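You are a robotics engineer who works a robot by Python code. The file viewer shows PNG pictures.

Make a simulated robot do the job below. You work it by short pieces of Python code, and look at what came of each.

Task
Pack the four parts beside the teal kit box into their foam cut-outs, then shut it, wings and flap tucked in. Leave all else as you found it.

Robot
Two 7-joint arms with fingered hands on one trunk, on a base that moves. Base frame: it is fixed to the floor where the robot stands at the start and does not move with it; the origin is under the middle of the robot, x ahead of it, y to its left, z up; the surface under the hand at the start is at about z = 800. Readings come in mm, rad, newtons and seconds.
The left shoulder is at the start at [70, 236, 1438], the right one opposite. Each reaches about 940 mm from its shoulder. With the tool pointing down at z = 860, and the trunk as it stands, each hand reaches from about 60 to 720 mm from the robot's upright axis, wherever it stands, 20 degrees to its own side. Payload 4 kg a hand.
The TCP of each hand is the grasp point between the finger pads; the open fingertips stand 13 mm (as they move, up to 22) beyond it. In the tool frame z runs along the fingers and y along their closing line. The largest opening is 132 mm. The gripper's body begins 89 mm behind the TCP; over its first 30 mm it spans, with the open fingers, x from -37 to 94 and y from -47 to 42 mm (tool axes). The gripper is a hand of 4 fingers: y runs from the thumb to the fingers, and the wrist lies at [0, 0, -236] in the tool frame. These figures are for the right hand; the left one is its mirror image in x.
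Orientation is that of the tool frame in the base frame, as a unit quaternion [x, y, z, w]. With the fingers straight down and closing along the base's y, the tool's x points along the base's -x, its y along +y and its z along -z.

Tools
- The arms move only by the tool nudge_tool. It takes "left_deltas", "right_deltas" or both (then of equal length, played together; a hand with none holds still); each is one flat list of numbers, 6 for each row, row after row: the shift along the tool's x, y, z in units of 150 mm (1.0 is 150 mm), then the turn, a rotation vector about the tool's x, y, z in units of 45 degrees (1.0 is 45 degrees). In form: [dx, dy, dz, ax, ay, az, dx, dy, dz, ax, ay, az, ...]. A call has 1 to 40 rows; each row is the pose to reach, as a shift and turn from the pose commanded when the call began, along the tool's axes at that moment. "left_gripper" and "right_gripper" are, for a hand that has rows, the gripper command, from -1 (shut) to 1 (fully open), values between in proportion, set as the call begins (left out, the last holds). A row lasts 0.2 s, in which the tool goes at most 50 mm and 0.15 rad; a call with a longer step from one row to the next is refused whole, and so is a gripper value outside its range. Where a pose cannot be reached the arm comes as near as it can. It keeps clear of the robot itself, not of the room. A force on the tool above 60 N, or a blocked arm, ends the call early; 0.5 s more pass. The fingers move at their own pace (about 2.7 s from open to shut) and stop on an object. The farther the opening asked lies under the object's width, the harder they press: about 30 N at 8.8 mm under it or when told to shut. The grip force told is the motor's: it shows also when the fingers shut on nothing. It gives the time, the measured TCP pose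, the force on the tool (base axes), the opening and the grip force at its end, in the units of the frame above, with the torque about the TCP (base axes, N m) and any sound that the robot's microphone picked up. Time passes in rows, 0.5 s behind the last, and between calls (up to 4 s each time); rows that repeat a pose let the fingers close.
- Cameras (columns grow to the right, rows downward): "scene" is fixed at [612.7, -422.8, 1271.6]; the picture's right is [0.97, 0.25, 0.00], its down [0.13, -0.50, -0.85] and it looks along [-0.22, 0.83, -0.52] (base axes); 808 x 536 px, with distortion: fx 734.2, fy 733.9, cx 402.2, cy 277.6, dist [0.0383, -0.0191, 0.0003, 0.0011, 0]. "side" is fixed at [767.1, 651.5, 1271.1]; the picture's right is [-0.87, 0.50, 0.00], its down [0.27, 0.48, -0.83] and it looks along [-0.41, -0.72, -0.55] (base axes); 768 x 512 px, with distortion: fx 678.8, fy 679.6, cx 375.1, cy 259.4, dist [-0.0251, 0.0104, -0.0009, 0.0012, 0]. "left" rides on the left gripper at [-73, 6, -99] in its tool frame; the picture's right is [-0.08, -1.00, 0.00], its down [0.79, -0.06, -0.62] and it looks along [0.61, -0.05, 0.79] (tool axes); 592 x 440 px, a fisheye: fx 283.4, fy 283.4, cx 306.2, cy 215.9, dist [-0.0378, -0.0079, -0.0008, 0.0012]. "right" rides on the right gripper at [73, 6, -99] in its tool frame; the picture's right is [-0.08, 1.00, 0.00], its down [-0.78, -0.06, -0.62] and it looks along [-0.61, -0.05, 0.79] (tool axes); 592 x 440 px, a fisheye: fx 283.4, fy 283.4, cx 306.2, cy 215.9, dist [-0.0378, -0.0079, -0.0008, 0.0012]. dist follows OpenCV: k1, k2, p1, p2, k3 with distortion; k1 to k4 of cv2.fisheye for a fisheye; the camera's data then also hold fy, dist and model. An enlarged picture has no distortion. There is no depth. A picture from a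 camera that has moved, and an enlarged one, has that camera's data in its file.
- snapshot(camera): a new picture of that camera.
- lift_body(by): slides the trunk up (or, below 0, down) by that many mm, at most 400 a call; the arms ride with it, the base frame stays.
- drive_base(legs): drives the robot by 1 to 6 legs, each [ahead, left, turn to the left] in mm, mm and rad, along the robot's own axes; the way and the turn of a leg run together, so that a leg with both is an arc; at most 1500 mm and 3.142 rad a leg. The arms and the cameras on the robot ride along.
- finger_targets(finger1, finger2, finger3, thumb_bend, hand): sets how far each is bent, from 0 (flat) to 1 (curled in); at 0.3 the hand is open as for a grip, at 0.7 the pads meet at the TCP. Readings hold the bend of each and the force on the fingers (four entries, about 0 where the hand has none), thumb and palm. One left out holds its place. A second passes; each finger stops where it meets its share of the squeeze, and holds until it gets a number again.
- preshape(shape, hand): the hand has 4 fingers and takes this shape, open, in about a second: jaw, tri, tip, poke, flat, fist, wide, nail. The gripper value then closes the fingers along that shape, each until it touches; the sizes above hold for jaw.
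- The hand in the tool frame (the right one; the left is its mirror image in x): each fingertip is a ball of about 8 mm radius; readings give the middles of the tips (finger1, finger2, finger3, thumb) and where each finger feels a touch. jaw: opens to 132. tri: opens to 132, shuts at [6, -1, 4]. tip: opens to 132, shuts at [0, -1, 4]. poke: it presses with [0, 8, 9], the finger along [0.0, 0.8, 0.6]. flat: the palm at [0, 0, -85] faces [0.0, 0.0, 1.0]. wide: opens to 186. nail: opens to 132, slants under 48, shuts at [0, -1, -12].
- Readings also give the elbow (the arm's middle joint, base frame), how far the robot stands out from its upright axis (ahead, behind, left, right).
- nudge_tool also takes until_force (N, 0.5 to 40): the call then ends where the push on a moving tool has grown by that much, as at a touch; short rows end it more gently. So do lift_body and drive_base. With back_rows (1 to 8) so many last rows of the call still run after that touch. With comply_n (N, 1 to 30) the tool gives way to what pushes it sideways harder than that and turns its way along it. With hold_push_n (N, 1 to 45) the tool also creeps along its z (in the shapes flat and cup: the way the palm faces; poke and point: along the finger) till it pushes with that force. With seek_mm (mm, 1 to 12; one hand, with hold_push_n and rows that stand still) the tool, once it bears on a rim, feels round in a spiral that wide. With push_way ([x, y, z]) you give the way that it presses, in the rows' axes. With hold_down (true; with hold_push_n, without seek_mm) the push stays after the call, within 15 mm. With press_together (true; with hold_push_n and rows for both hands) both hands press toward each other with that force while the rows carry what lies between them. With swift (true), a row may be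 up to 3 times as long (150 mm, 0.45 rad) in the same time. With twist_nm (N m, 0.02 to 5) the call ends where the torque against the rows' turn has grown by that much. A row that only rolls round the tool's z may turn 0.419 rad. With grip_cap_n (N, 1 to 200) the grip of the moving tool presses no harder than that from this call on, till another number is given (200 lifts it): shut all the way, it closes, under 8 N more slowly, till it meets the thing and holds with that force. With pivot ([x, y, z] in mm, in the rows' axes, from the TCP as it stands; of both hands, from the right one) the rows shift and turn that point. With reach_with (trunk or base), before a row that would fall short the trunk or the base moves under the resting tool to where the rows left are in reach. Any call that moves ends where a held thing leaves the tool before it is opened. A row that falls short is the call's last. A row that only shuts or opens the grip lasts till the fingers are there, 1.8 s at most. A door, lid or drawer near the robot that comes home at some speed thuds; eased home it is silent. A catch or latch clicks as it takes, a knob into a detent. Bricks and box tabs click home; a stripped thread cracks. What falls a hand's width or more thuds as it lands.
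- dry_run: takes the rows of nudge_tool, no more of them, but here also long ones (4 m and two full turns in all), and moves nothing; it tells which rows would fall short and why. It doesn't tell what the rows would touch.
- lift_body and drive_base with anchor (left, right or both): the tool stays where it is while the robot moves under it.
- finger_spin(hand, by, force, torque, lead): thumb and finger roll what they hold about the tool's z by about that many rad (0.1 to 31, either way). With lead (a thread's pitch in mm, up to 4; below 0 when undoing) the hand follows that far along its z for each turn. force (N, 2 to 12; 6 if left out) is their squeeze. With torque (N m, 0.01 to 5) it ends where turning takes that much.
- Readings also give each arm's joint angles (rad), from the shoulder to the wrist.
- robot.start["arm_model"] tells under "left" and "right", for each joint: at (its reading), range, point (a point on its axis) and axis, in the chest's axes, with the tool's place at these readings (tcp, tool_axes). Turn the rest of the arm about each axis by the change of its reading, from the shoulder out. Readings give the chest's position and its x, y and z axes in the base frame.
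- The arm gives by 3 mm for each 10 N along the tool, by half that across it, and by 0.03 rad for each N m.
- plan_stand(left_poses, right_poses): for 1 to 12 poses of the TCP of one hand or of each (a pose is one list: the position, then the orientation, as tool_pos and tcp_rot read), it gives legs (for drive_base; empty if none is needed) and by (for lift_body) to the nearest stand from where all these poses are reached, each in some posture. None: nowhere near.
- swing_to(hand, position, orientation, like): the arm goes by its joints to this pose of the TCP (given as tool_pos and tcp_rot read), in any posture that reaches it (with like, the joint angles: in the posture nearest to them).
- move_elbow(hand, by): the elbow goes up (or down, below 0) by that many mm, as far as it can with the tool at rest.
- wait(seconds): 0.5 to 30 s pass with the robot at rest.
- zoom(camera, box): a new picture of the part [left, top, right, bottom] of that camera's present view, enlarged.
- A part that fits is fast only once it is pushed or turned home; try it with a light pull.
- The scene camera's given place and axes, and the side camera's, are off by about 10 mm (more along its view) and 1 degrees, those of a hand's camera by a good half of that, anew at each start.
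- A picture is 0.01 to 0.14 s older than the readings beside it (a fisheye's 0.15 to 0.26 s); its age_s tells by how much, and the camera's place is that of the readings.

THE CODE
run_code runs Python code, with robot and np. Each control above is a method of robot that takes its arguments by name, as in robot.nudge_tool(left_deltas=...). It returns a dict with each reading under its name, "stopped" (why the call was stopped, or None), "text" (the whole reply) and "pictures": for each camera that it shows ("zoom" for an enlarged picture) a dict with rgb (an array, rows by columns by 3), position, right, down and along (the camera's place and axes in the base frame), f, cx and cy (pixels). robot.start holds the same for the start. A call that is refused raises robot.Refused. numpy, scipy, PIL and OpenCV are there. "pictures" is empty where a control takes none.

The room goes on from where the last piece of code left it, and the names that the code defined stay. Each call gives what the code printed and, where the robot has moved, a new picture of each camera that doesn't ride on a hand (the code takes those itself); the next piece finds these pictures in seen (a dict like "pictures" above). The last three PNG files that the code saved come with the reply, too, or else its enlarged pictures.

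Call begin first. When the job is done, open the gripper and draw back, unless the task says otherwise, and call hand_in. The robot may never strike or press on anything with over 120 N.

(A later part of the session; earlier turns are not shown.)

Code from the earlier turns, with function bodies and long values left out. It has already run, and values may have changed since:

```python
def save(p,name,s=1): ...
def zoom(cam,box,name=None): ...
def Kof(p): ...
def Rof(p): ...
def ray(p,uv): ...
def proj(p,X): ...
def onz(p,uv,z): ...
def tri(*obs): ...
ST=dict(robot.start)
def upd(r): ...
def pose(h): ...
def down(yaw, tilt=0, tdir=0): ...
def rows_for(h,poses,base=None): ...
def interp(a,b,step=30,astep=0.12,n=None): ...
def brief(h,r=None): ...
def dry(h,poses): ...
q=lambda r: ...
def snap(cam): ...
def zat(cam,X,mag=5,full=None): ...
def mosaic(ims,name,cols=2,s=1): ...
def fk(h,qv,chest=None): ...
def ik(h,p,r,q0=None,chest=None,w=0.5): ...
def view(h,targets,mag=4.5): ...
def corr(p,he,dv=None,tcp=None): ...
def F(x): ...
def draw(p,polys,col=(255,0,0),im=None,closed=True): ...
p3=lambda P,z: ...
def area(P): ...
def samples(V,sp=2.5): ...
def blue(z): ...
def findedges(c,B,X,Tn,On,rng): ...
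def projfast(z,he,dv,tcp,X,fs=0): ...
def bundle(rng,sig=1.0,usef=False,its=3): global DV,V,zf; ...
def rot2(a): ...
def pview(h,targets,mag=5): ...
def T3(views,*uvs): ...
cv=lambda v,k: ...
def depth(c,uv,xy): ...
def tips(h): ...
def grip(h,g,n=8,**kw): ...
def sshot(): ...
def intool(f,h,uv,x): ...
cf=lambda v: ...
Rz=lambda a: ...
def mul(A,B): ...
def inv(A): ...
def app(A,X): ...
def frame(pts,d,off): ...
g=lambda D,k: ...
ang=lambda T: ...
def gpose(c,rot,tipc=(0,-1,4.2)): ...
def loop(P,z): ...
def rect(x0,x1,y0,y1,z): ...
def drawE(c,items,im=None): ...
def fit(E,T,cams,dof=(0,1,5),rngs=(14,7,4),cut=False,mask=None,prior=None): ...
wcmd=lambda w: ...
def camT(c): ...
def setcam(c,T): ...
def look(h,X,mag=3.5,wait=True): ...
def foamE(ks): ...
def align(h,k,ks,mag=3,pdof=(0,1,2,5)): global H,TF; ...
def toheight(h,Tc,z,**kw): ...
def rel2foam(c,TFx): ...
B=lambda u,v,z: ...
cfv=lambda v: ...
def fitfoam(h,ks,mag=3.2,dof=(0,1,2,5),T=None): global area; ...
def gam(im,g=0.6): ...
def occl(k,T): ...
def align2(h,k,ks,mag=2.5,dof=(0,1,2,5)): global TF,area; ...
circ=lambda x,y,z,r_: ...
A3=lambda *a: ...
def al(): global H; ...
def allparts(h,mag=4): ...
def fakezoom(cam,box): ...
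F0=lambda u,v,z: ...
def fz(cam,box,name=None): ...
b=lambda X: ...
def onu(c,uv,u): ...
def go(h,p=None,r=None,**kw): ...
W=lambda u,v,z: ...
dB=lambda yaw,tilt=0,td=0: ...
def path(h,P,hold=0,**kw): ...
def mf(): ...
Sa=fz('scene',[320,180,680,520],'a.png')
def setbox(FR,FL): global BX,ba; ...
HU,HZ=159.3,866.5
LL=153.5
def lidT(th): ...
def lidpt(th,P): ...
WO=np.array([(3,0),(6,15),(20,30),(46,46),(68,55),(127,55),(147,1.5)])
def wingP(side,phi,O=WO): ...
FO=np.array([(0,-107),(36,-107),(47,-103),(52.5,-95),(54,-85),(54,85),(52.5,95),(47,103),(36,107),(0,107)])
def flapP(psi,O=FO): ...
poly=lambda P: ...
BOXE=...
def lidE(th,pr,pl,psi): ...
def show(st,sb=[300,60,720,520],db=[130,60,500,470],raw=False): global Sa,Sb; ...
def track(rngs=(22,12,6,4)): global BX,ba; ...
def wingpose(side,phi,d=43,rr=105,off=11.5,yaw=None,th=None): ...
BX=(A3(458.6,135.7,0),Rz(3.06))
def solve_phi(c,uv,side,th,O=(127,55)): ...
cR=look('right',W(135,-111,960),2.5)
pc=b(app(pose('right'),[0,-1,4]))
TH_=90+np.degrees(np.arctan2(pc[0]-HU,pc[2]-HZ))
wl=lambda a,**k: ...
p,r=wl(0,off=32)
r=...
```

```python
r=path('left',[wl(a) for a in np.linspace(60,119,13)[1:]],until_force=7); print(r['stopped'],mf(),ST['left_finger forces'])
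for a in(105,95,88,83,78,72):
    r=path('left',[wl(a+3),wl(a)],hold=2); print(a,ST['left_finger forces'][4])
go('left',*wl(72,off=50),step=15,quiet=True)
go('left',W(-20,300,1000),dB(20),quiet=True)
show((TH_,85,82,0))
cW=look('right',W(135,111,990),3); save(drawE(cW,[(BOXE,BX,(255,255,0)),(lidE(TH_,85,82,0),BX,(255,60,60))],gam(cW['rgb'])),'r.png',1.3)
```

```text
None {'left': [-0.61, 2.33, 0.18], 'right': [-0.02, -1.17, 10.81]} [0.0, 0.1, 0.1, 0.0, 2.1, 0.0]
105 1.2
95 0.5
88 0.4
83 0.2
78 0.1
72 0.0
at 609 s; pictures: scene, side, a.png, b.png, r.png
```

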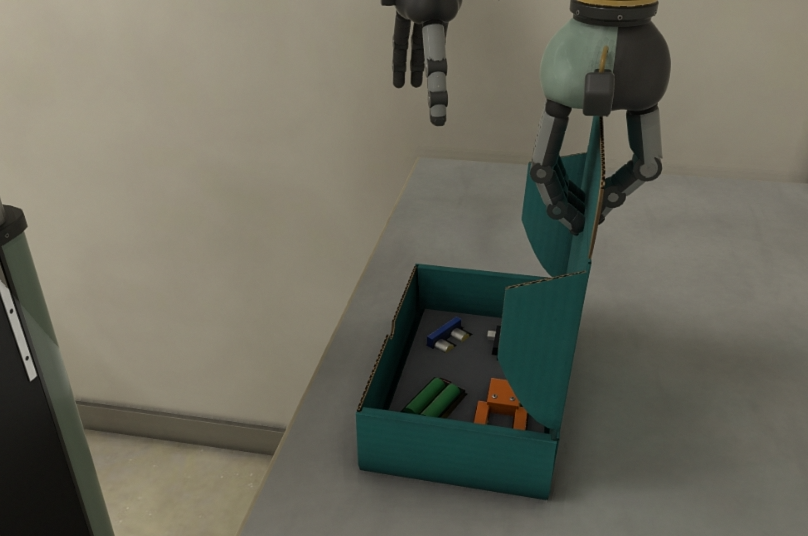

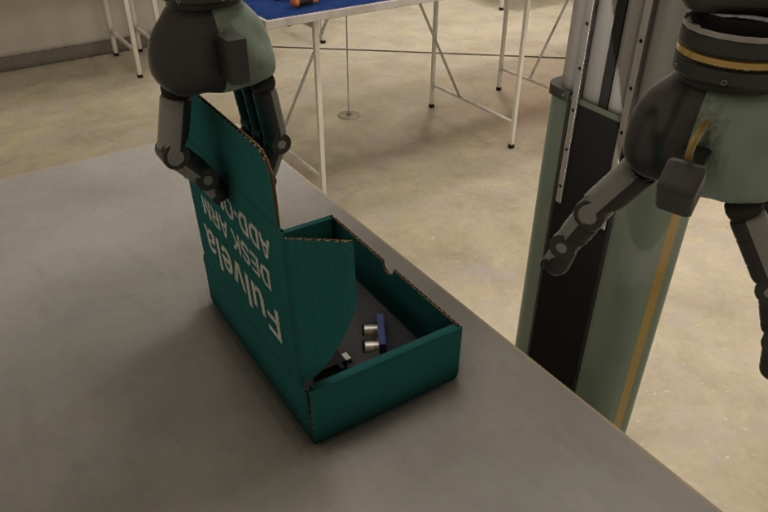

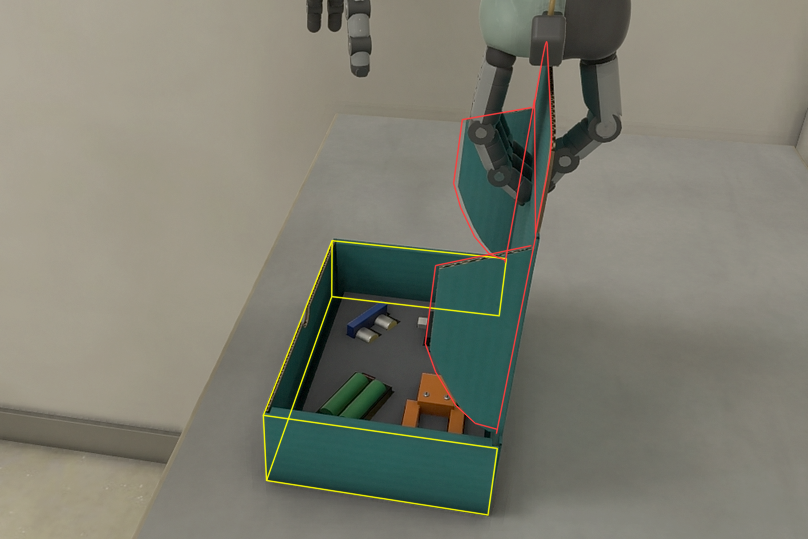

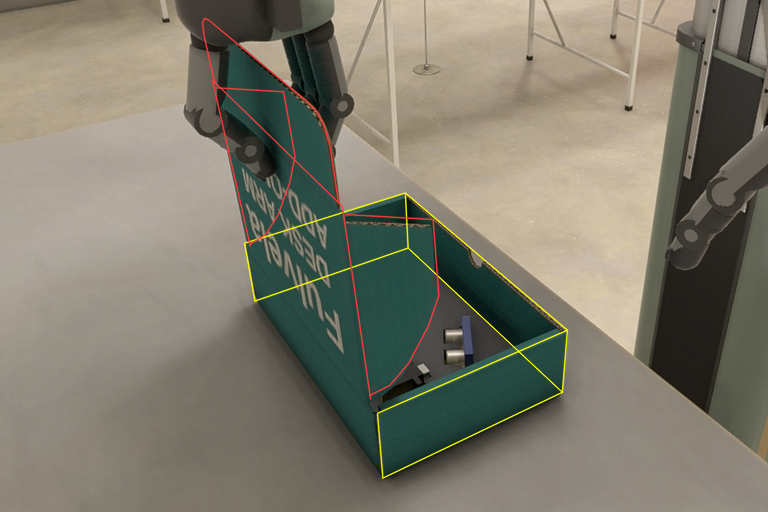

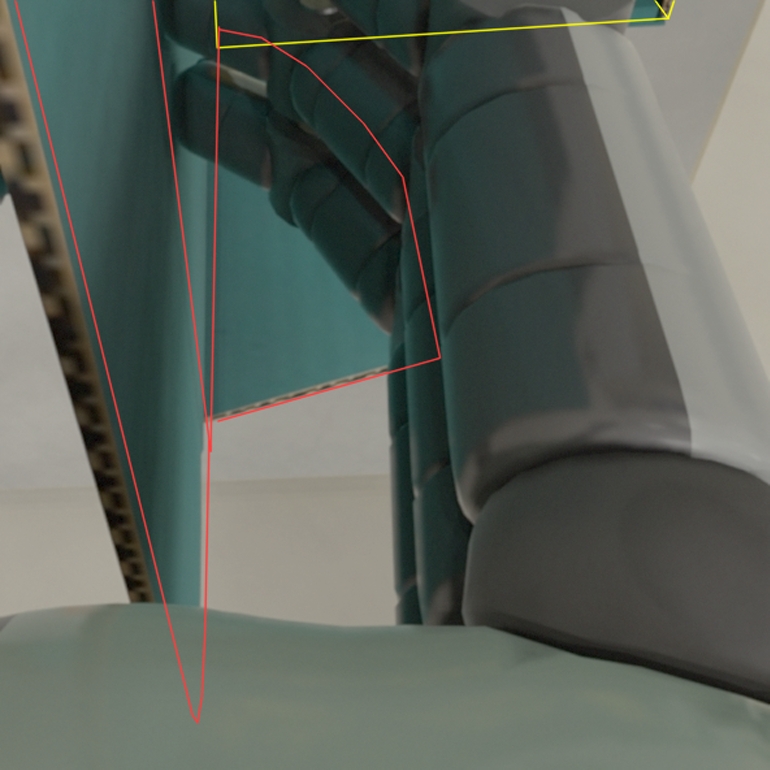

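```python
PC_=A3(0,-1.5,4)
def flappose(psi,v=-20,d=38,beta=None,th=None):
    th=TH_ if th is None else th; t=lidpt(th,flapP(psi,(d,v)))[0]; beta=0.62*psi if beta is None else beta
    r=dB(90,beta-(th-90),0); return W(*t)-r.apply(PC_),r
c0=np.array(ST['chest position'])
for dx,dz in((0,0),(-100,0),(-100,-100),(-150,-100)):
    x=None; out=[]
    for psi in(0,30,60,80,100):
        p,r=flappose(psi); x,e,P=ik('right',p,r,x,chest=c0+[dx,0,dz]); out.append((round(e,1),np.round(x,2).tolist(),P[3].round().tolist()))
    print(dx,dz,[o[0] for o in out],out[0][1],out[-1][1:],p)
go('right',pose('right')[0]+[0,0,3],step=1,quiet=True)
grip('right',wcmd(30),6)
go('right',*flappose(0),step=8)
dry('right',[flappose(a) for a in range(5,101,5)])
```

```text
0 0 [np.float64(0.0), np.float64(0.0), np.float64(0.0), np.float64(3.1), np.float64(39.9)] [1.64, -0.11, -1.94, 1.3, -1.23, 0.21, -0.2] ([1.45, -0.37, -2.35, 1.7, -1.44, -1.06, 0.77], [508.0, -45.0, 1394.0]) [ 583.7  122.4 1015.7]
-100 0 [np.float64(0.0), np.float64(0.0), np.float64(0.0), np.float64(0.0), np.float64(0.0)] [1.64, -0.34, -2.26, 0.73, -1.12, 0.6, -0.45] ([1.51, -0.37, -2.4, 1.53, -1.23, -0.99, 0.55], [411.0, -46.0, 1409.0]) [ 583.7  122.4 1015.7]
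-100 -100 [np.float64(0.0), np.float64(0.0), np.float64(0.0), np.float64(0.0), np.float64(0.0)] [1.83, -0.3, -2.15, 0.81, -1.26, 0.67, -0.49] ([1.79, -0.37, -2.28, 1.75, -1.35, -0.82, 0.7], [409.0, -43.0, 1401.0]) [ 583.7  122.4 1015.7]
-150 -100 [np.float64(12.9), np.float64(0.0), np.float64(0.0), np.float64(0.0), np.float64(0.0)] [1.89, -0.37, -2.54, 0.77, -0.83, 0.97, -0.24] ([1.86, -0.37, -2.39, 1.66, -1.1, -0.75, 0.53], [356.0, -45.0, 1420.0]) [ 583.7  122.4 1015.7]
right p [ 625.9  125.5 1060.6] y [-0.998, -0.052, 0.043] z [-0.042, -0.01, -0.999] F [-0.1, 1.2, 0.2] w 28.9 g 0.0 q [1.64, -0.1, -1.93, 1.32, -1.24, 0.19, -0.18] stop None
right hand would fall short: row 18, 19, 20 (row 18: joint 2, 5 at its end (1 is at the shoulder); short by 6.0 mm and 0.087 rad; another posture of the arm reaches the last pose; with reach_with the robot looks for a place from which the rows are in reach)
right fingertips at the last pose, as now bent (base frame): [[577.0, 100.0, 992.0], [577.0, 123.0, 993.0], [575.0, 146.0, 993.0], [600.0, 124.0, 1034.0]]
at 616 s; pictures: scene, side
```

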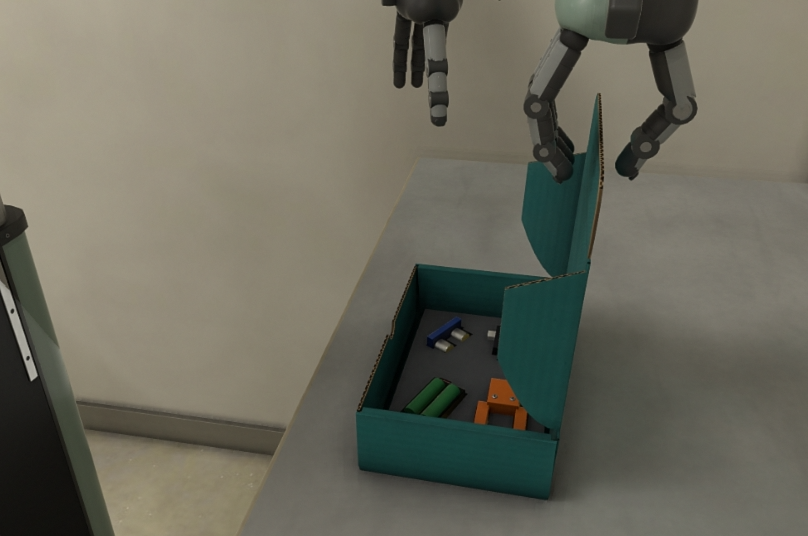

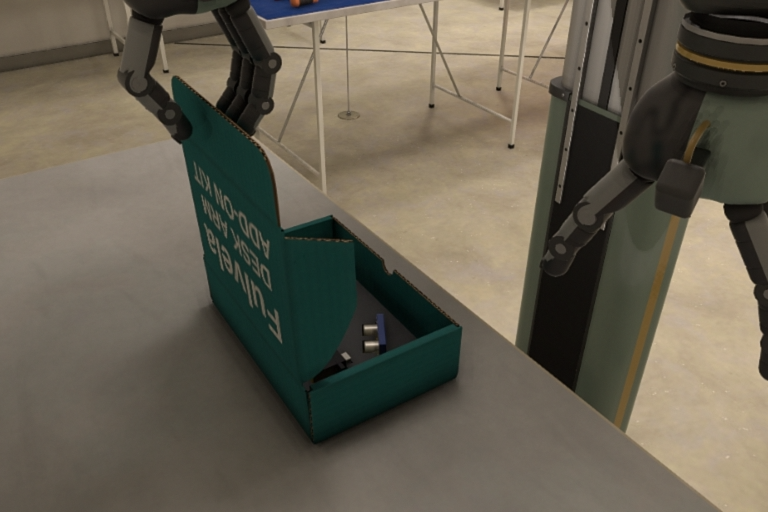

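```python
import inspect
print(brief('right')); print(brief('left'))
show((TH_,85,82,0))
```

```text
right p [ 625.9  125.5 1060.6] y [-0.998, -0.052, 0.043] z [-0.042, -0.01, -0.999] F [-0.1, 1.2, 0.2] w 28.9 g 0.0 q [1.64, -0.1, -1.93, 1.32, -1.24, 0.19, -0.18] stop None
None
left p [ 424.1  432.6 1000.1] y [-0.394, 0.919, -0.001] z [-0.005, -0.003, -1.0] F [-0.6, 0.3, 0.4] w 131.9 g 0.1 q [1.57, 1.5, -2.12, 2.26, -1.13, -0.34, -2.05] stop None
None
at 616 s; pictures: a.png, b.png
```

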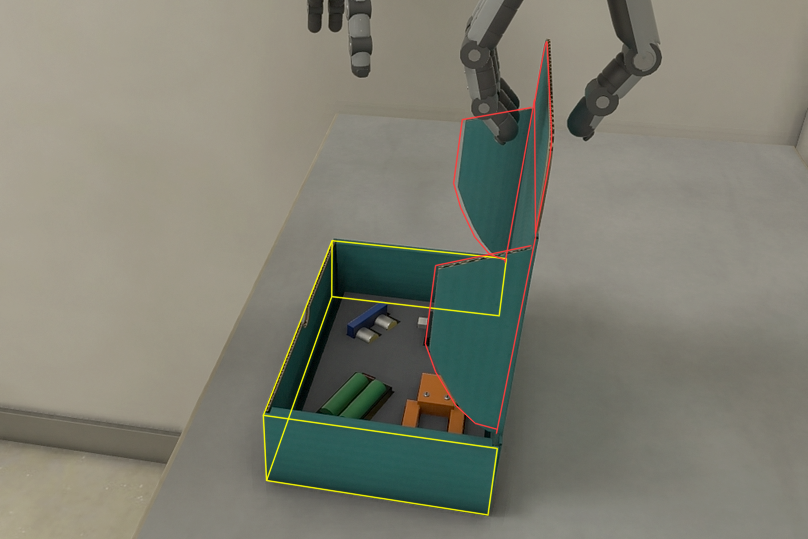

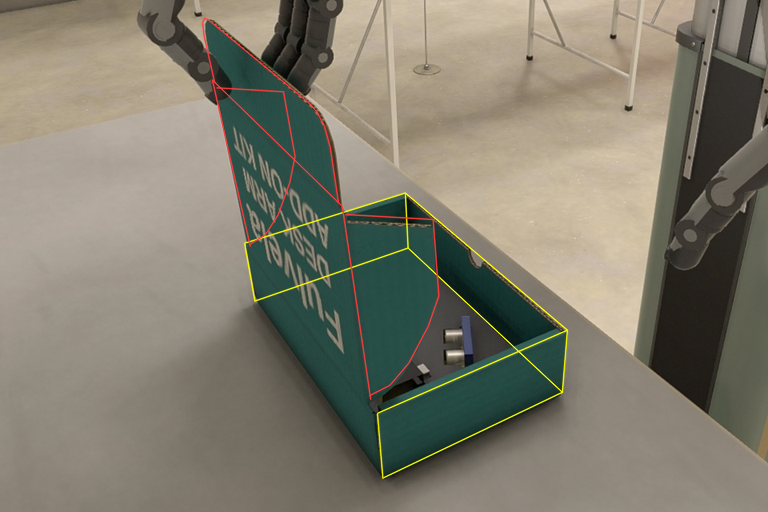

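```python
r=upd(robot.drive_base(legs=[[-100,0,0]],anchor='both'))
print(r['text'][:1500])
brief('right'); brief('left')
print(PC_, tips('right'))
bf=lambda a: a if a<=30 else 30+0.62*(a-30)
dry('right',[flappose(a,beta=bf(a)) for a in range(5,106,5)])
```

```text
clock: 618.7
left_tool_pos: [424.1, 433.0, 1001.3]
left_tcp_rot: [-0.2, 0.98, 0.0, -0.003]
left_force: [-0.4, 0.1, -0.8]
left_ft_torque: [0.0, 0.0, 0.01]
left_width: 131.9
left_grip_force: 0.0
left_shape: jaw
left_bend: [0.3, 0.3, 0.3, 0.3]
left_finger forces: [0.0, 0.0, 0.1, 0.1, 0.0, 0.0]
left_fingertips: [[-23.5, 73.1, 5.6], [0.1, 73.8, 6.2], [22.5, 73.5, 4.6], [0.2, -76.2, 4.0]]
left_joint angles: [1.566, 1.265, -2.037, 2.0, -1.136, -0.19, -2.047]
left_elbow: [228.1, 600.2, 1437.1]
right_tool_pos: [627.3, 125.4, 1059.8]
right_tcp_rot: [0.725, -0.689, -0.013, 0.019]
right_force: [0.1, 0.0, -0.4]
right_ft_torque: [0.01, -0.02, 0.05]
right_width: 28.9
right_grip_force: 0.2
right_shape: jaw
right_bend: [0.61, 0.61, 0.61, 0.61]
right_finger forces: [0.0, 0.1, 0.1, 0.0, 0.0, 0.0]
right_fingertips: [[23.0, 23.7, 5.1], [0.9, 22.0, 5.3], [-23.4, 23.3, 4.9], [0.0, -24.9, 4.7]]
right_joint angles: [1.602, -0.328, -2.135, 0.695, -1.229, 0.483, -0.534]
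right_elbow: [417.7, -58.0, 1443.7]
trunk travel left (down, up): [-932.0, 8.0]
robot x, y, heading: [27.2, 40.1, 0.002]
stands out: [667.0, 288.0, 638.0, 306.0]
chest position: [34.2, 42.6, 1452.0]
chest axes: [[1.0, 0.0016, -0.004], [-0.0016, 1.0, -0.0022], [0.004, 0.0022, 1.0]]
right p [ 627.3  125.4 1059.8] y [-0.998, -0.051, 0.045] z [-0.045, -0.01, -0.999] F [0.1, 0.0, -0.4] w 28.9 g 0.2 q [1.6, -0.33, -2.13, 0.7, -1.23, 0.48, -0.53] stop None
left p [ 424.1  433.  1001.3] y [-0.392, 0.92, 0.001] z [-0.006, -0.001, -1.0] F [-0.4, 0.1, -0.8] w 131.9 g 0.0 q [1.57, 1.26, -2.04, 2.0, -1.14, -0.19, -2.05] stop None
  bend [0.61, 0.61, 0.61, 0.61] w 28.9 tips [[23.0, 23.7, 5.1], [0.9, 22.0, 5.3], [-23.4, 23.3, 4.9], [0.0, -24.9, 4.7]] ff [0.0, 0.1, 0.1, 0.0, 0.0, 0.0] g 0.2 jaw
[ 0.  -1.5  4. ] None
every row is in reach
right fingertips at the last pose, as now bent (base frame): [[582.0, 99.0, 988.0], [581.0, 122.0, 989.0], [580.0, 145.0, 988.0], [593.0, 123.0, 1034.0]]
at 619 s; pictures: scene, side
```

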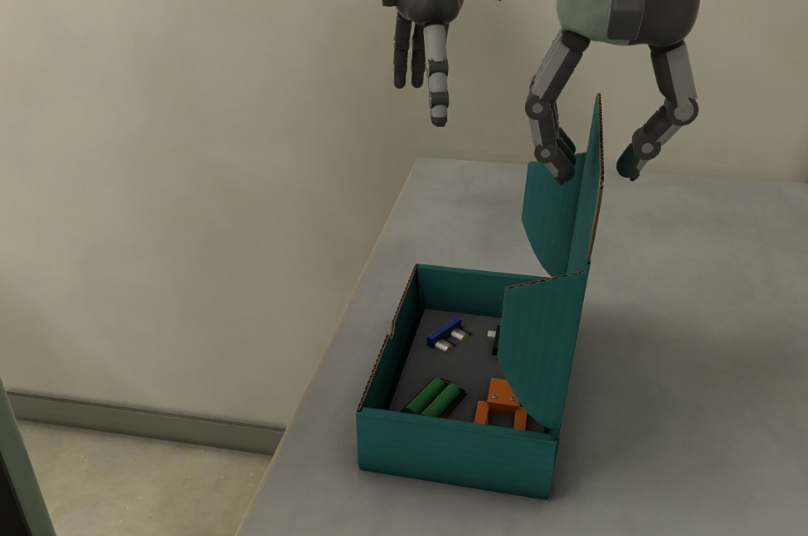

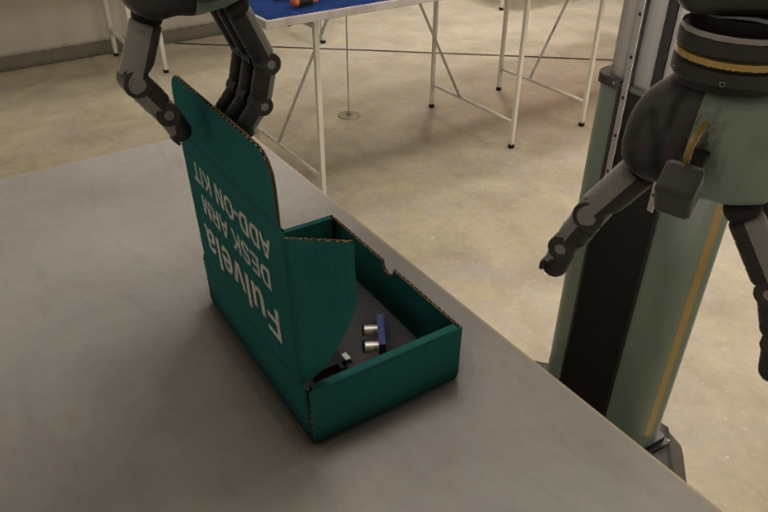

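```python
bf=lambda a: float(np.interp(a,[0,5,15,30,103],[0,12,27,40,82]))
dry('right',[flappose(a,beta=bf(a)) for a in range(5,106,5)])
go('right',*flappose(0,beta=0),quiet=True)
r=grip('right',-1,n=8,grip_cap_n=24); tips('right'); print(mf())
P=[flappose(a,beta=bf(a)) for a in (1.5,3,5,7.5,10,12.5,15,18,21,24,27,30)]
r=path('right',P,hold=2); brief('right'); tips('right'); print(mf())
show((TH_,85,82,30))
```

```text
every row is in reach
right fingertips at the last pose, as now bent (base frame): [[585.0, 100.0, 987.0], [584.0, 123.0, 988.0], [582.0, 146.0, 987.0], [591.0, 123.0, 1035.0]]
  bend [0.71, 0.71, 0.71, 0.7] w 0.2 tips [[23.5, 7.4, 5.0], [-0.5, 6.2, 6.1], [-22.6, 6.1, 4.8], [-0.6, -8.0, 3.4]] ff [6.0, 8.7, 7.2, 0.1, 22.2, 0.1] g 24.3 jaw
{'left': [-0.1, -0.11, 0.11], 'right': [-0.04, -0.23, 0.19]}
right p [ 600.2  123.  1058.6] y [-0.797, -0.042, -0.602] z [0.601, 0.03, -0.798] F [-1.6, -1.1, 5.3] w 0.2 g 24.2 q [1.65, -0.11, -2.09, 1.59, -1.1, -0.58, 0.1] stop None
  bend [0.71, 0.71, 0.71, 0.7] w 0.2 tips [[22.6, 5.9, 4.3], [-0.3, 6.5, 5.1], [-23.5, 5.7, 4.8], [0.0, -9.9, 3.5]] ff [7.3, 11.9, 7.8, 0.1, 27.2, 0.0] g 24.2 jaw
{'left': [-0.07, 0.18, -0.06], 'right': [-1.03, -1.12, 5.13]}
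at 629 s; pictures: scene, side, a.png, b.png
```

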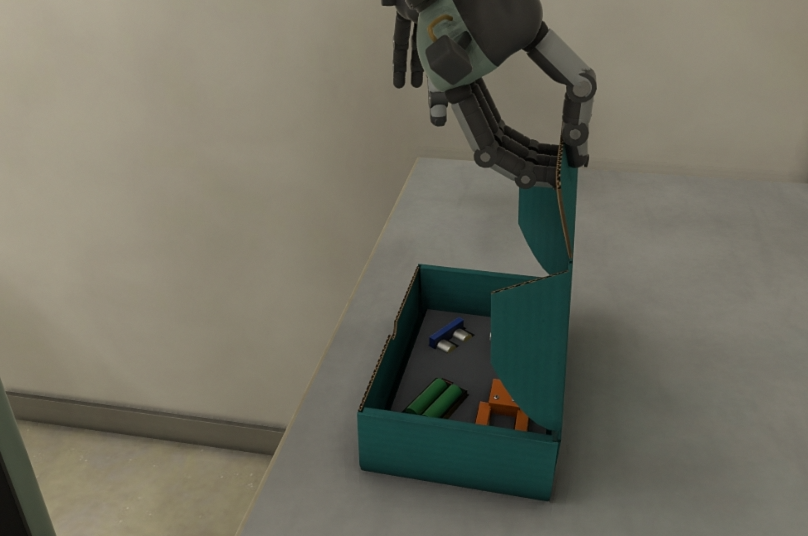

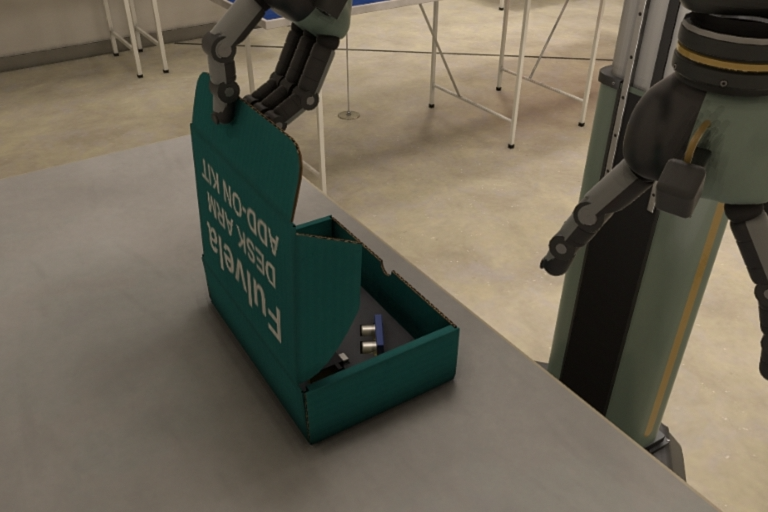

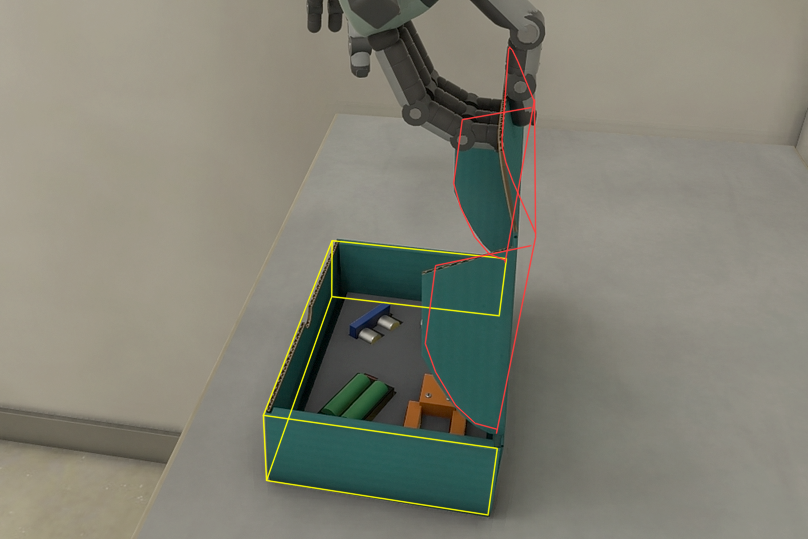

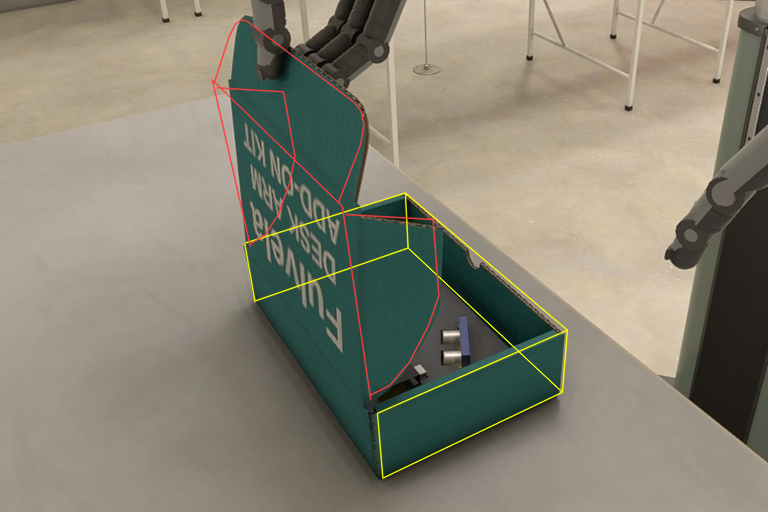

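```python
print(ST['right_ft_torque'])
p,r_=pose('right'); print(b(p+r_.apply(PC_)))
show((87,85,82,10),sb=[420,100,680,330],db=[140,50,400,300])
```

```text
[-0.12, 0.16, -0.03]
[ 144.3  -20.2 1056.3]
at 629 s; pictures: a.png, b.png
```

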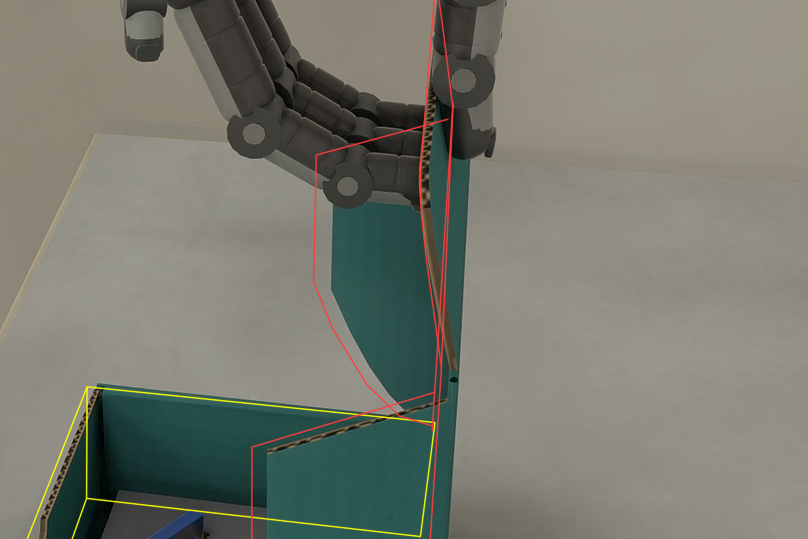

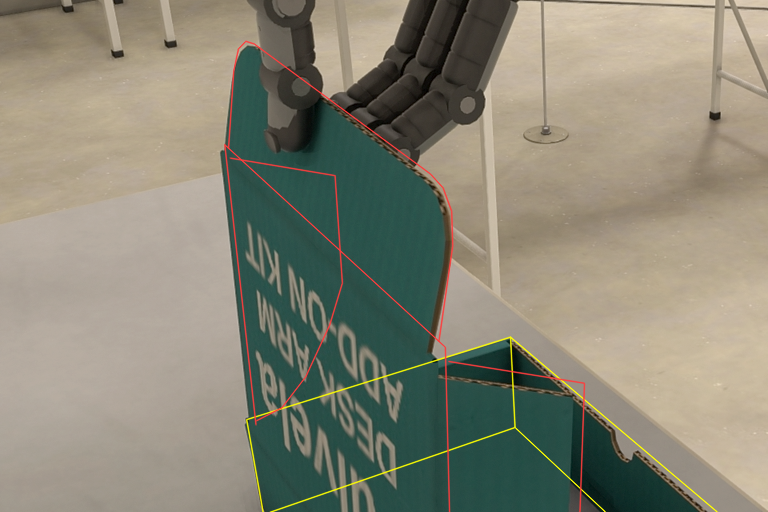

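```python
track()
p,r_=pose('right'); c=b(p+r_.apply(PC_)); print(c)
def two_link(c,d=38):
    x=np.array([HU-c[0],c[2]-HZ]); D=np.linalg.norm(x)
    cp=np.clip((D*D-LL*LL-d*d)/(2*LL*d),-1,1); psi=np.degrees(np.arccos(cp))
    th=np.degrees(np.arctan2(x[1],x[0])+np.arctan2(d*np.sin(np.radians(psi)),LL+d*cp)); return round(th,1),round(psi,1)
print(two_link(c))
v_=c[1]
bf=lambda a: float(np.interp(a,[14,30,55,103],[34,40,52,84]))
tf=lambda a: float(np.interp(a,[14,40],[87.5,90.5]))
P=[flappose(a,v=v_,beta=bf(a),th=tf(a)) for a in np.arange(18,56,3.)]
r=path('right',P,hold=2); brief('right'); tips('right'); print(mf())
p,r_=pose('right'); c=b(p+r_.apply(PC_)); print(c,two_link(c))
show((two_link(c)[0],85,82,two_link(c)[1]))
```

```text
fit [541.  141.7   0. ] [2.21, 0.0, -0.0] inl 842 / 2280 med 0.85
box [461.  138.6] 2.21 centre moved [-5.9 -2.6]
[ 142.1  -20.9 1056.3]
(np.float64(87.6), np.float64(14.0))
right p [ 590.5  122.5 1046. ] y [-0.619, -0.03, -0.785] z [0.784, 0.036, -0.62] F [-1.5, -1.1, 10.9] w 0.2 g 24.3 q [1.55, -0.19, -2.15, 1.62, -1.26, -0.93, 0.33] stop None
  bend [0.72, 0.71, 0.72, 0.7] w 0.2 tips [[22.4, 4.8, 3.1], [0.0, 4.2, 4.3], [-23.1, 4.3, 3.8], [0.0, -9.9, 3.5]] ff [5.9, 7.9, 6.3, 0.0, 26.9, 0.0] g 24.3 jaw
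{'left': [0.0, -0.17, 0.2], 'right': [-1.45, -0.35, 10.75]}
[ 131.7  -21.9 1043.7] (np.float64(90.8), np.float64(52.2))
at 634 s; pictures: scene, side, a.png, b.png
```

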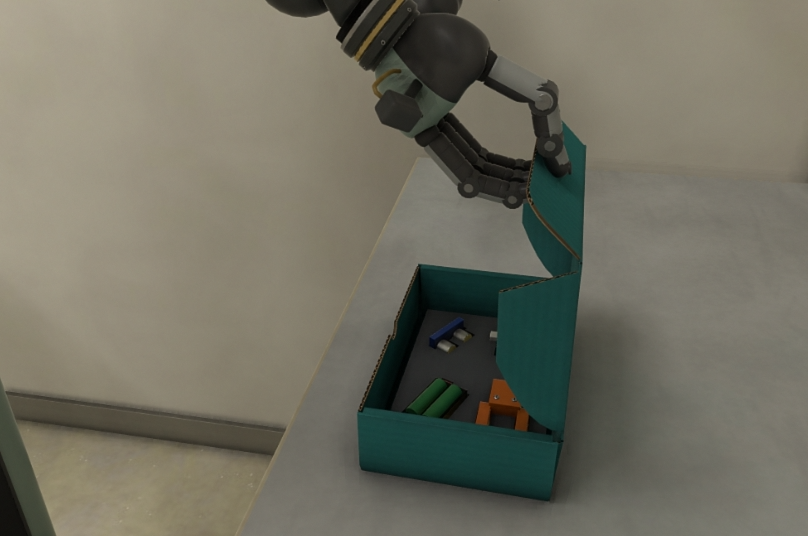

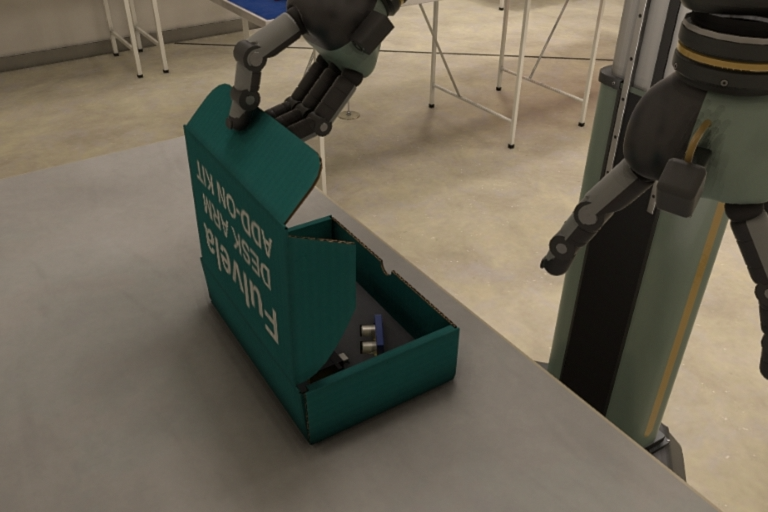

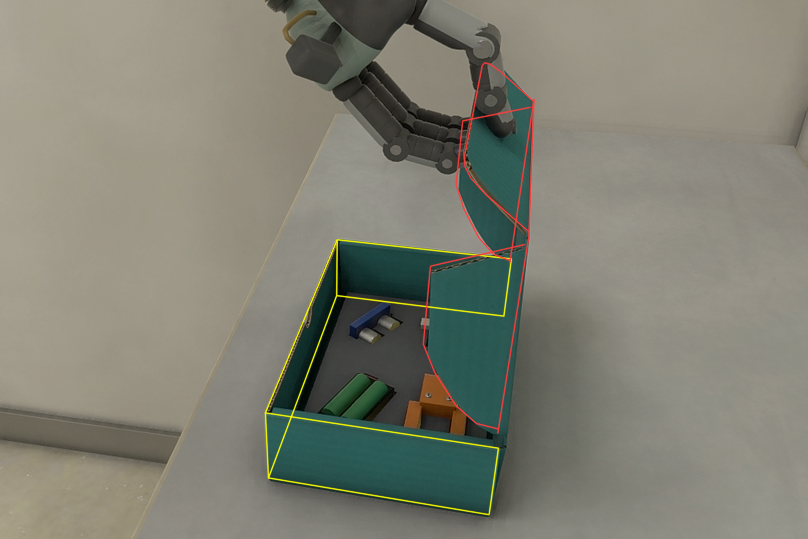

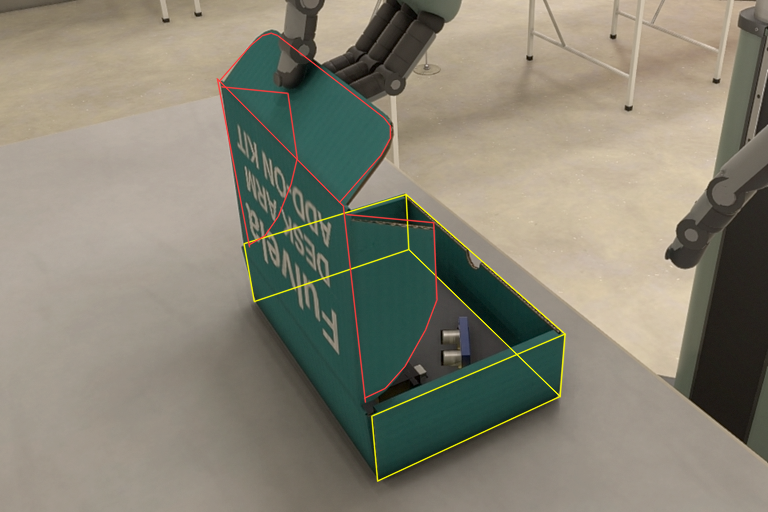

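```python
bf=lambda a: float(np.interp(a,[54,103],[51.5,86]))
P=[flappose(a,v=v_,beta=bf(a),th=90.5) for a in np.arange(57,103,3.)]
r=path('right',P,hold=2); brief('right'); tips('right'); print(mf())
p,r_=pose('right'); c=b(p+r_.apply(PC_)); print(c,two_link(c))
show((two_link(c)[0],85,82,two_link(c)[1]))
```

```text
right p [ 581.5  121.9 1010. ] y [-0.086, -0.003, -0.996] z [0.996, 0.034, -0.086] F [-0.3, -2.8, 7.8] w 0.2 g 24.1 q [1.13, -0.2, -2.28, 1.34, -0.9, -1.78, 0.01] stop None
  bend [0.71, 0.71, 0.71, 0.7] w 0.2 tips [[22.4, 4.8, 3.1], [0.7, 5.0, 4.9], [-22.8, 5.0, 5.2], [-0.2, -9.9, 2.7]] ff [6.3, 7.9, 7.6, 0.0, 30.0, 0.1] g 24.1 jaw
{'left': [-0.02, 0.02, -0.04], 'right': [-0.6, -3.12, 8.1]}
[ 123.9  -21.2 1010.8] (np.float64(90.5), np.float64(104.6))
at 640 s; pictures: scene, side, a.png, b.png
```

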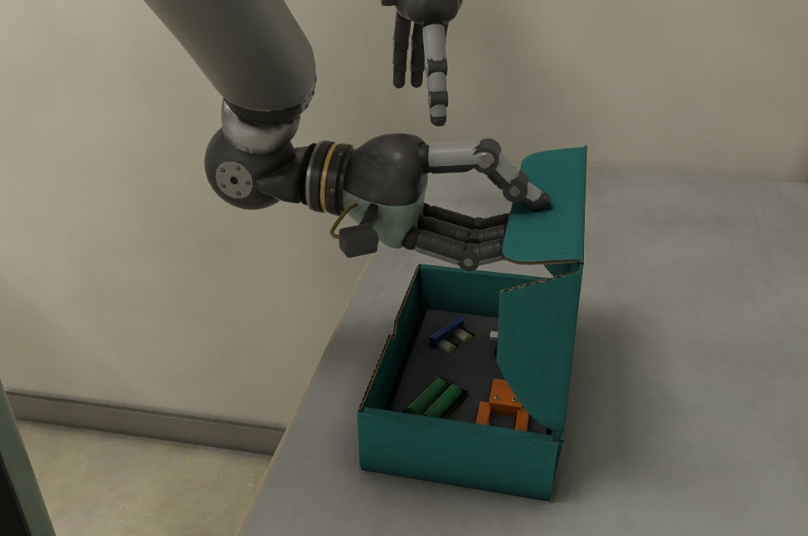

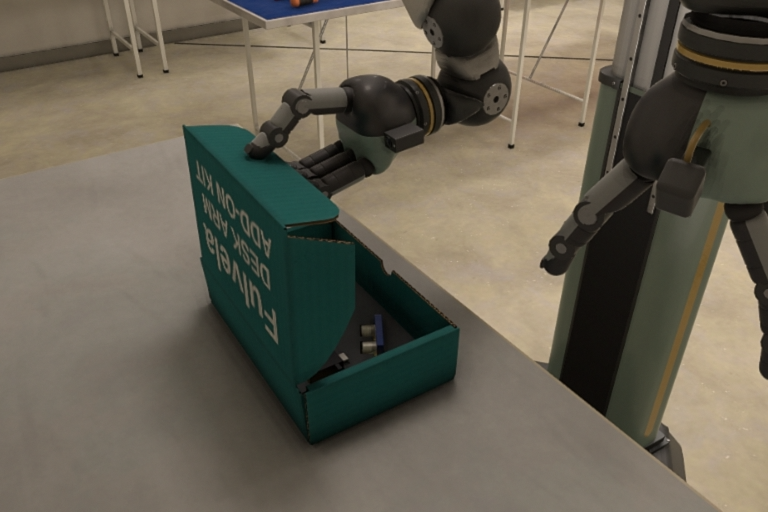

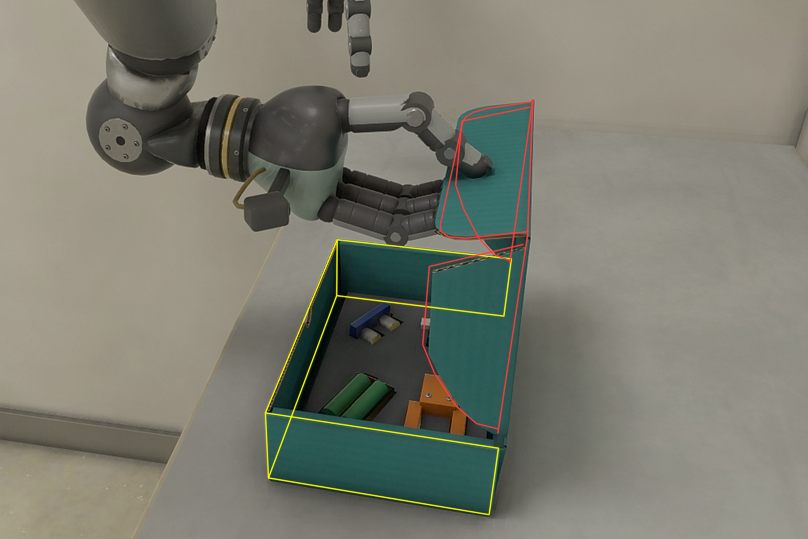

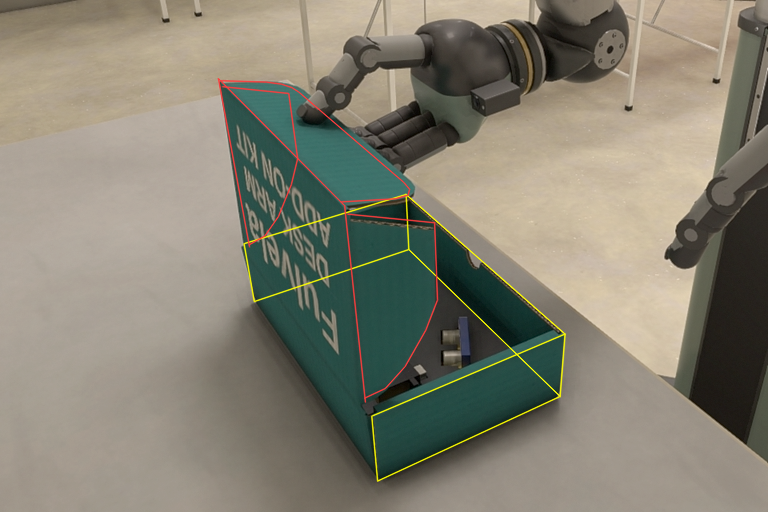

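```python
for a0,a1 in((102,84),(84,72)):
    P=[flappose(a,v=v_,beta=float(np.interp(a,[66,102],[66,85])),th=90.5) for a in np.arange(a0-3,a1-1,-3.)]
    r=path('right',P,hold=1); print(a1,mf(),ST['right_ft_torque'])
r=grip('right',wcmd(40),n=6); tips('right'); print(mf())
show((91,85,82,70))
print(WO, FO)
```

```text
84 {'left': [-0.09, 0.18, -0.26], 'right': [-0.16, -0.13, 2.58]} [0.0, -0.03, 0.04]
72 {'left': [-0.16, -0.07, 0.07], 'right': [0.41, -1.77, 0.69]} [-0.01, 0.01, 0.02]
  bend [0.58, 0.58, 0.58, 0.58] w 39.5 tips [[22.8, 28.1, 5.4], [-0.1, 28.3, 5.1], [-22.8, 28.8, 4.7], [0.2, -29.9, 4.3]] ff [0.1, 0.0, 0.0, 0.0, 0.1, 0.0] g 0.1 jaw
{'left': [-0.02, 0.01, -0.06], 'right': [-0.09, 0.11, 0.22]}
[[  3.    0. ]
 [  6.   15. ]
 [ 20.   30. ]
 [ 46.   46. ]
 [ 68.   55. ]
 [127.   55. ]
 [147.    1.5]] [[   0.  -107. ]
 [  36.  -107. ]
 [  47.  -103. ]
 [  52.5  -95. ]
 [  54.   -85. ]
 [  54.    85. ]
 [  52.5   95. ]
 [  47.   103. ]
 [  36.   107. ]
 [   0.   107. ]]
at 650 s; pictures: scene, side, a.png, b.png
```

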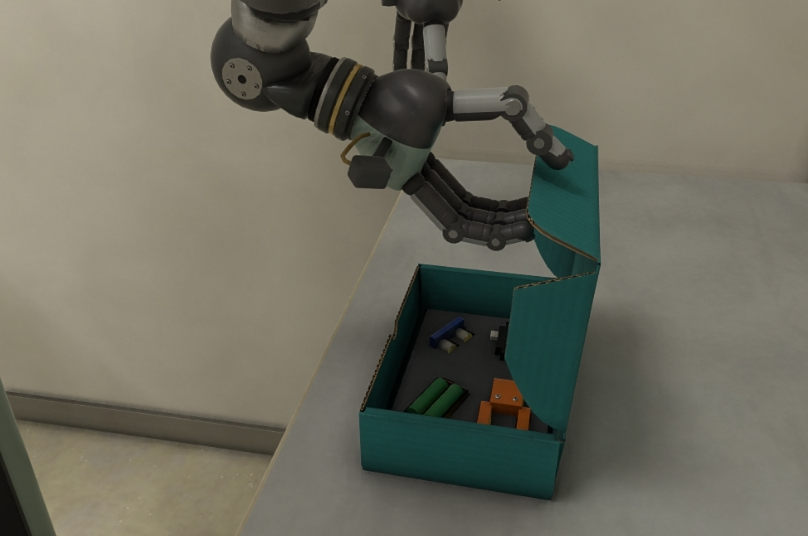

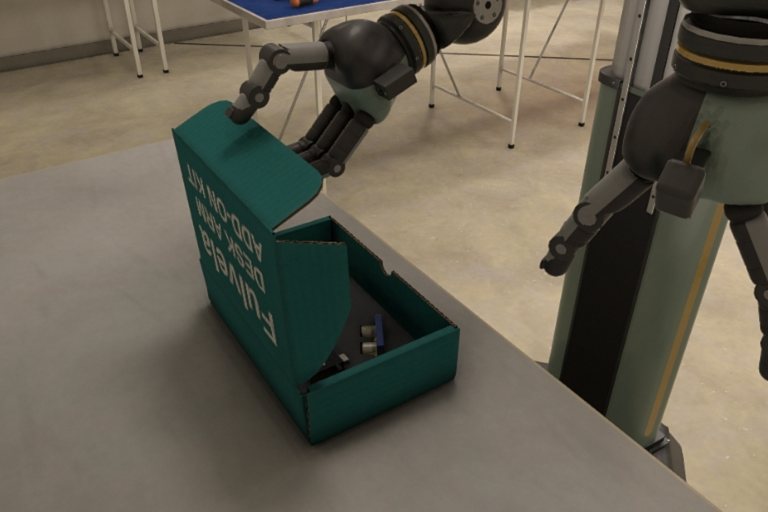

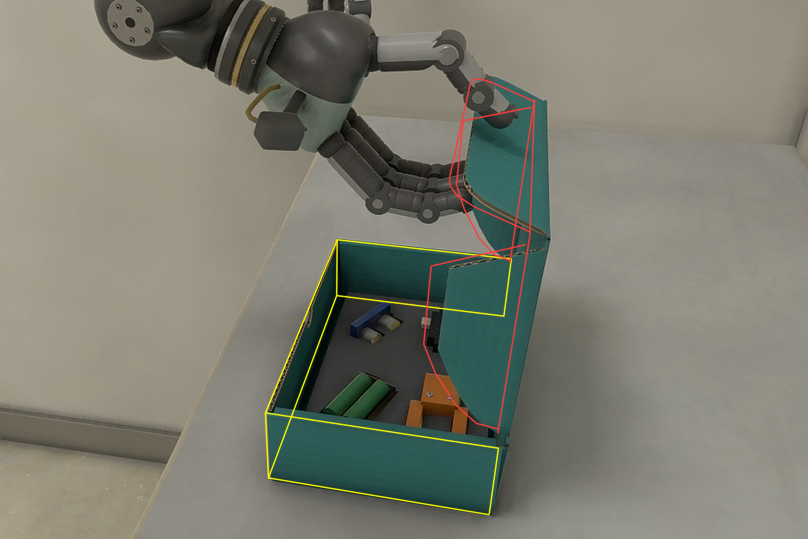

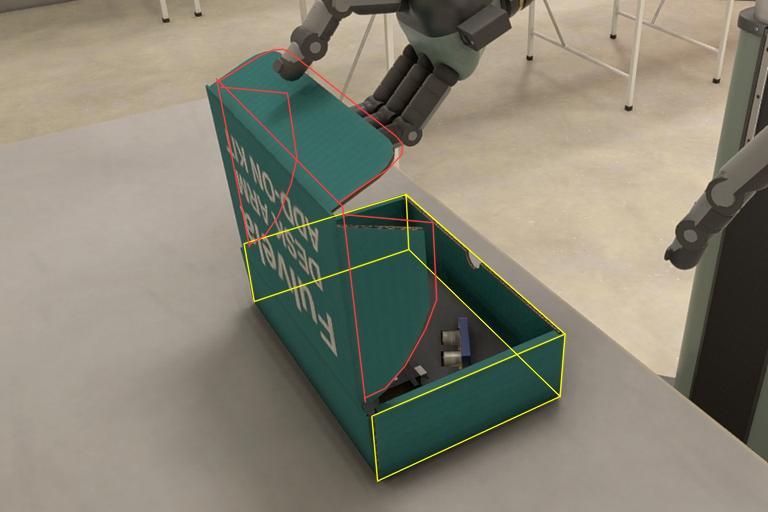

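```python
p,r_=pose('right')
go('right',p-r_.apply([0,0,55]),r_,quiet=True)
go('right',W(50,-5,1125),dB(90,15,0),grip=wcmd(110),hold=4)
tips('right')
ca=fz('scene',[330,230,610,520],'a.png'); cb=fz('side',[190,190,480,460],'b.png')
for c in (ca,cb):
    print([ (np.round(proj(c,W(*q)),0)).tolist() for q in ((0,-123.5,864),(0,123.5,864),(160.5,-123.5,864),(160.5,123.5,864),(0,-123.5,801),(0,123.5,801),(160.5,-123.5,801),(160.5,123.5,801))])
```

```text
right p [ 512.3  134.2 1119.4] y [-0.948, -0.038, -0.316] z [0.315, 0.023, -0.949] F [-0.5, -0.4, 0.5] w 109.6 g 0.1 q [0.45, -0.14, -0.85, 1.85, 0.04, -2.02, -2.36] stop None
SHORT right 5.9 3.5
right p [ 512.3  134.2 1119.4] y [-0.948, -0.038, -0.316] z [0.315, 0.023, -0.949] F [-0.5, -0.4, 0.5] w 109.6 g 0.1 q [0.45, -0.14, -0.85, 1.85, 0.04, -2.02, -2.36] stop None
  bend [0.37, 0.37, 0.37, 0.37] w 109.6 tips [[23.3, 63.3, 5.7], [0.4, 62.7, 6.7], [-22.7, 63.1, 6.5], [-0.4, -63.2, 4.1]] ff [0.1, 0.0, 0.1, 0.1, 0.1, 0.0] g 0.1 jaw
[[194.0, 338.0], [308.0, 64.0], [564.0, 394.0], [584.0, 94.0], [199.0, 442.0], [307.0, 152.0], [549.0, 500.0], [572.0, 185.0]]
[[379.0, 48.0], [620.0, 260.0], [132.0, 123.0], [326.0, 385.0], [383.0, 132.0], [613.0, 355.0], [148.0, 211.0], [335.0, 484.0]]
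at 655 s; pictures: scene, side, a.png, b.png
```

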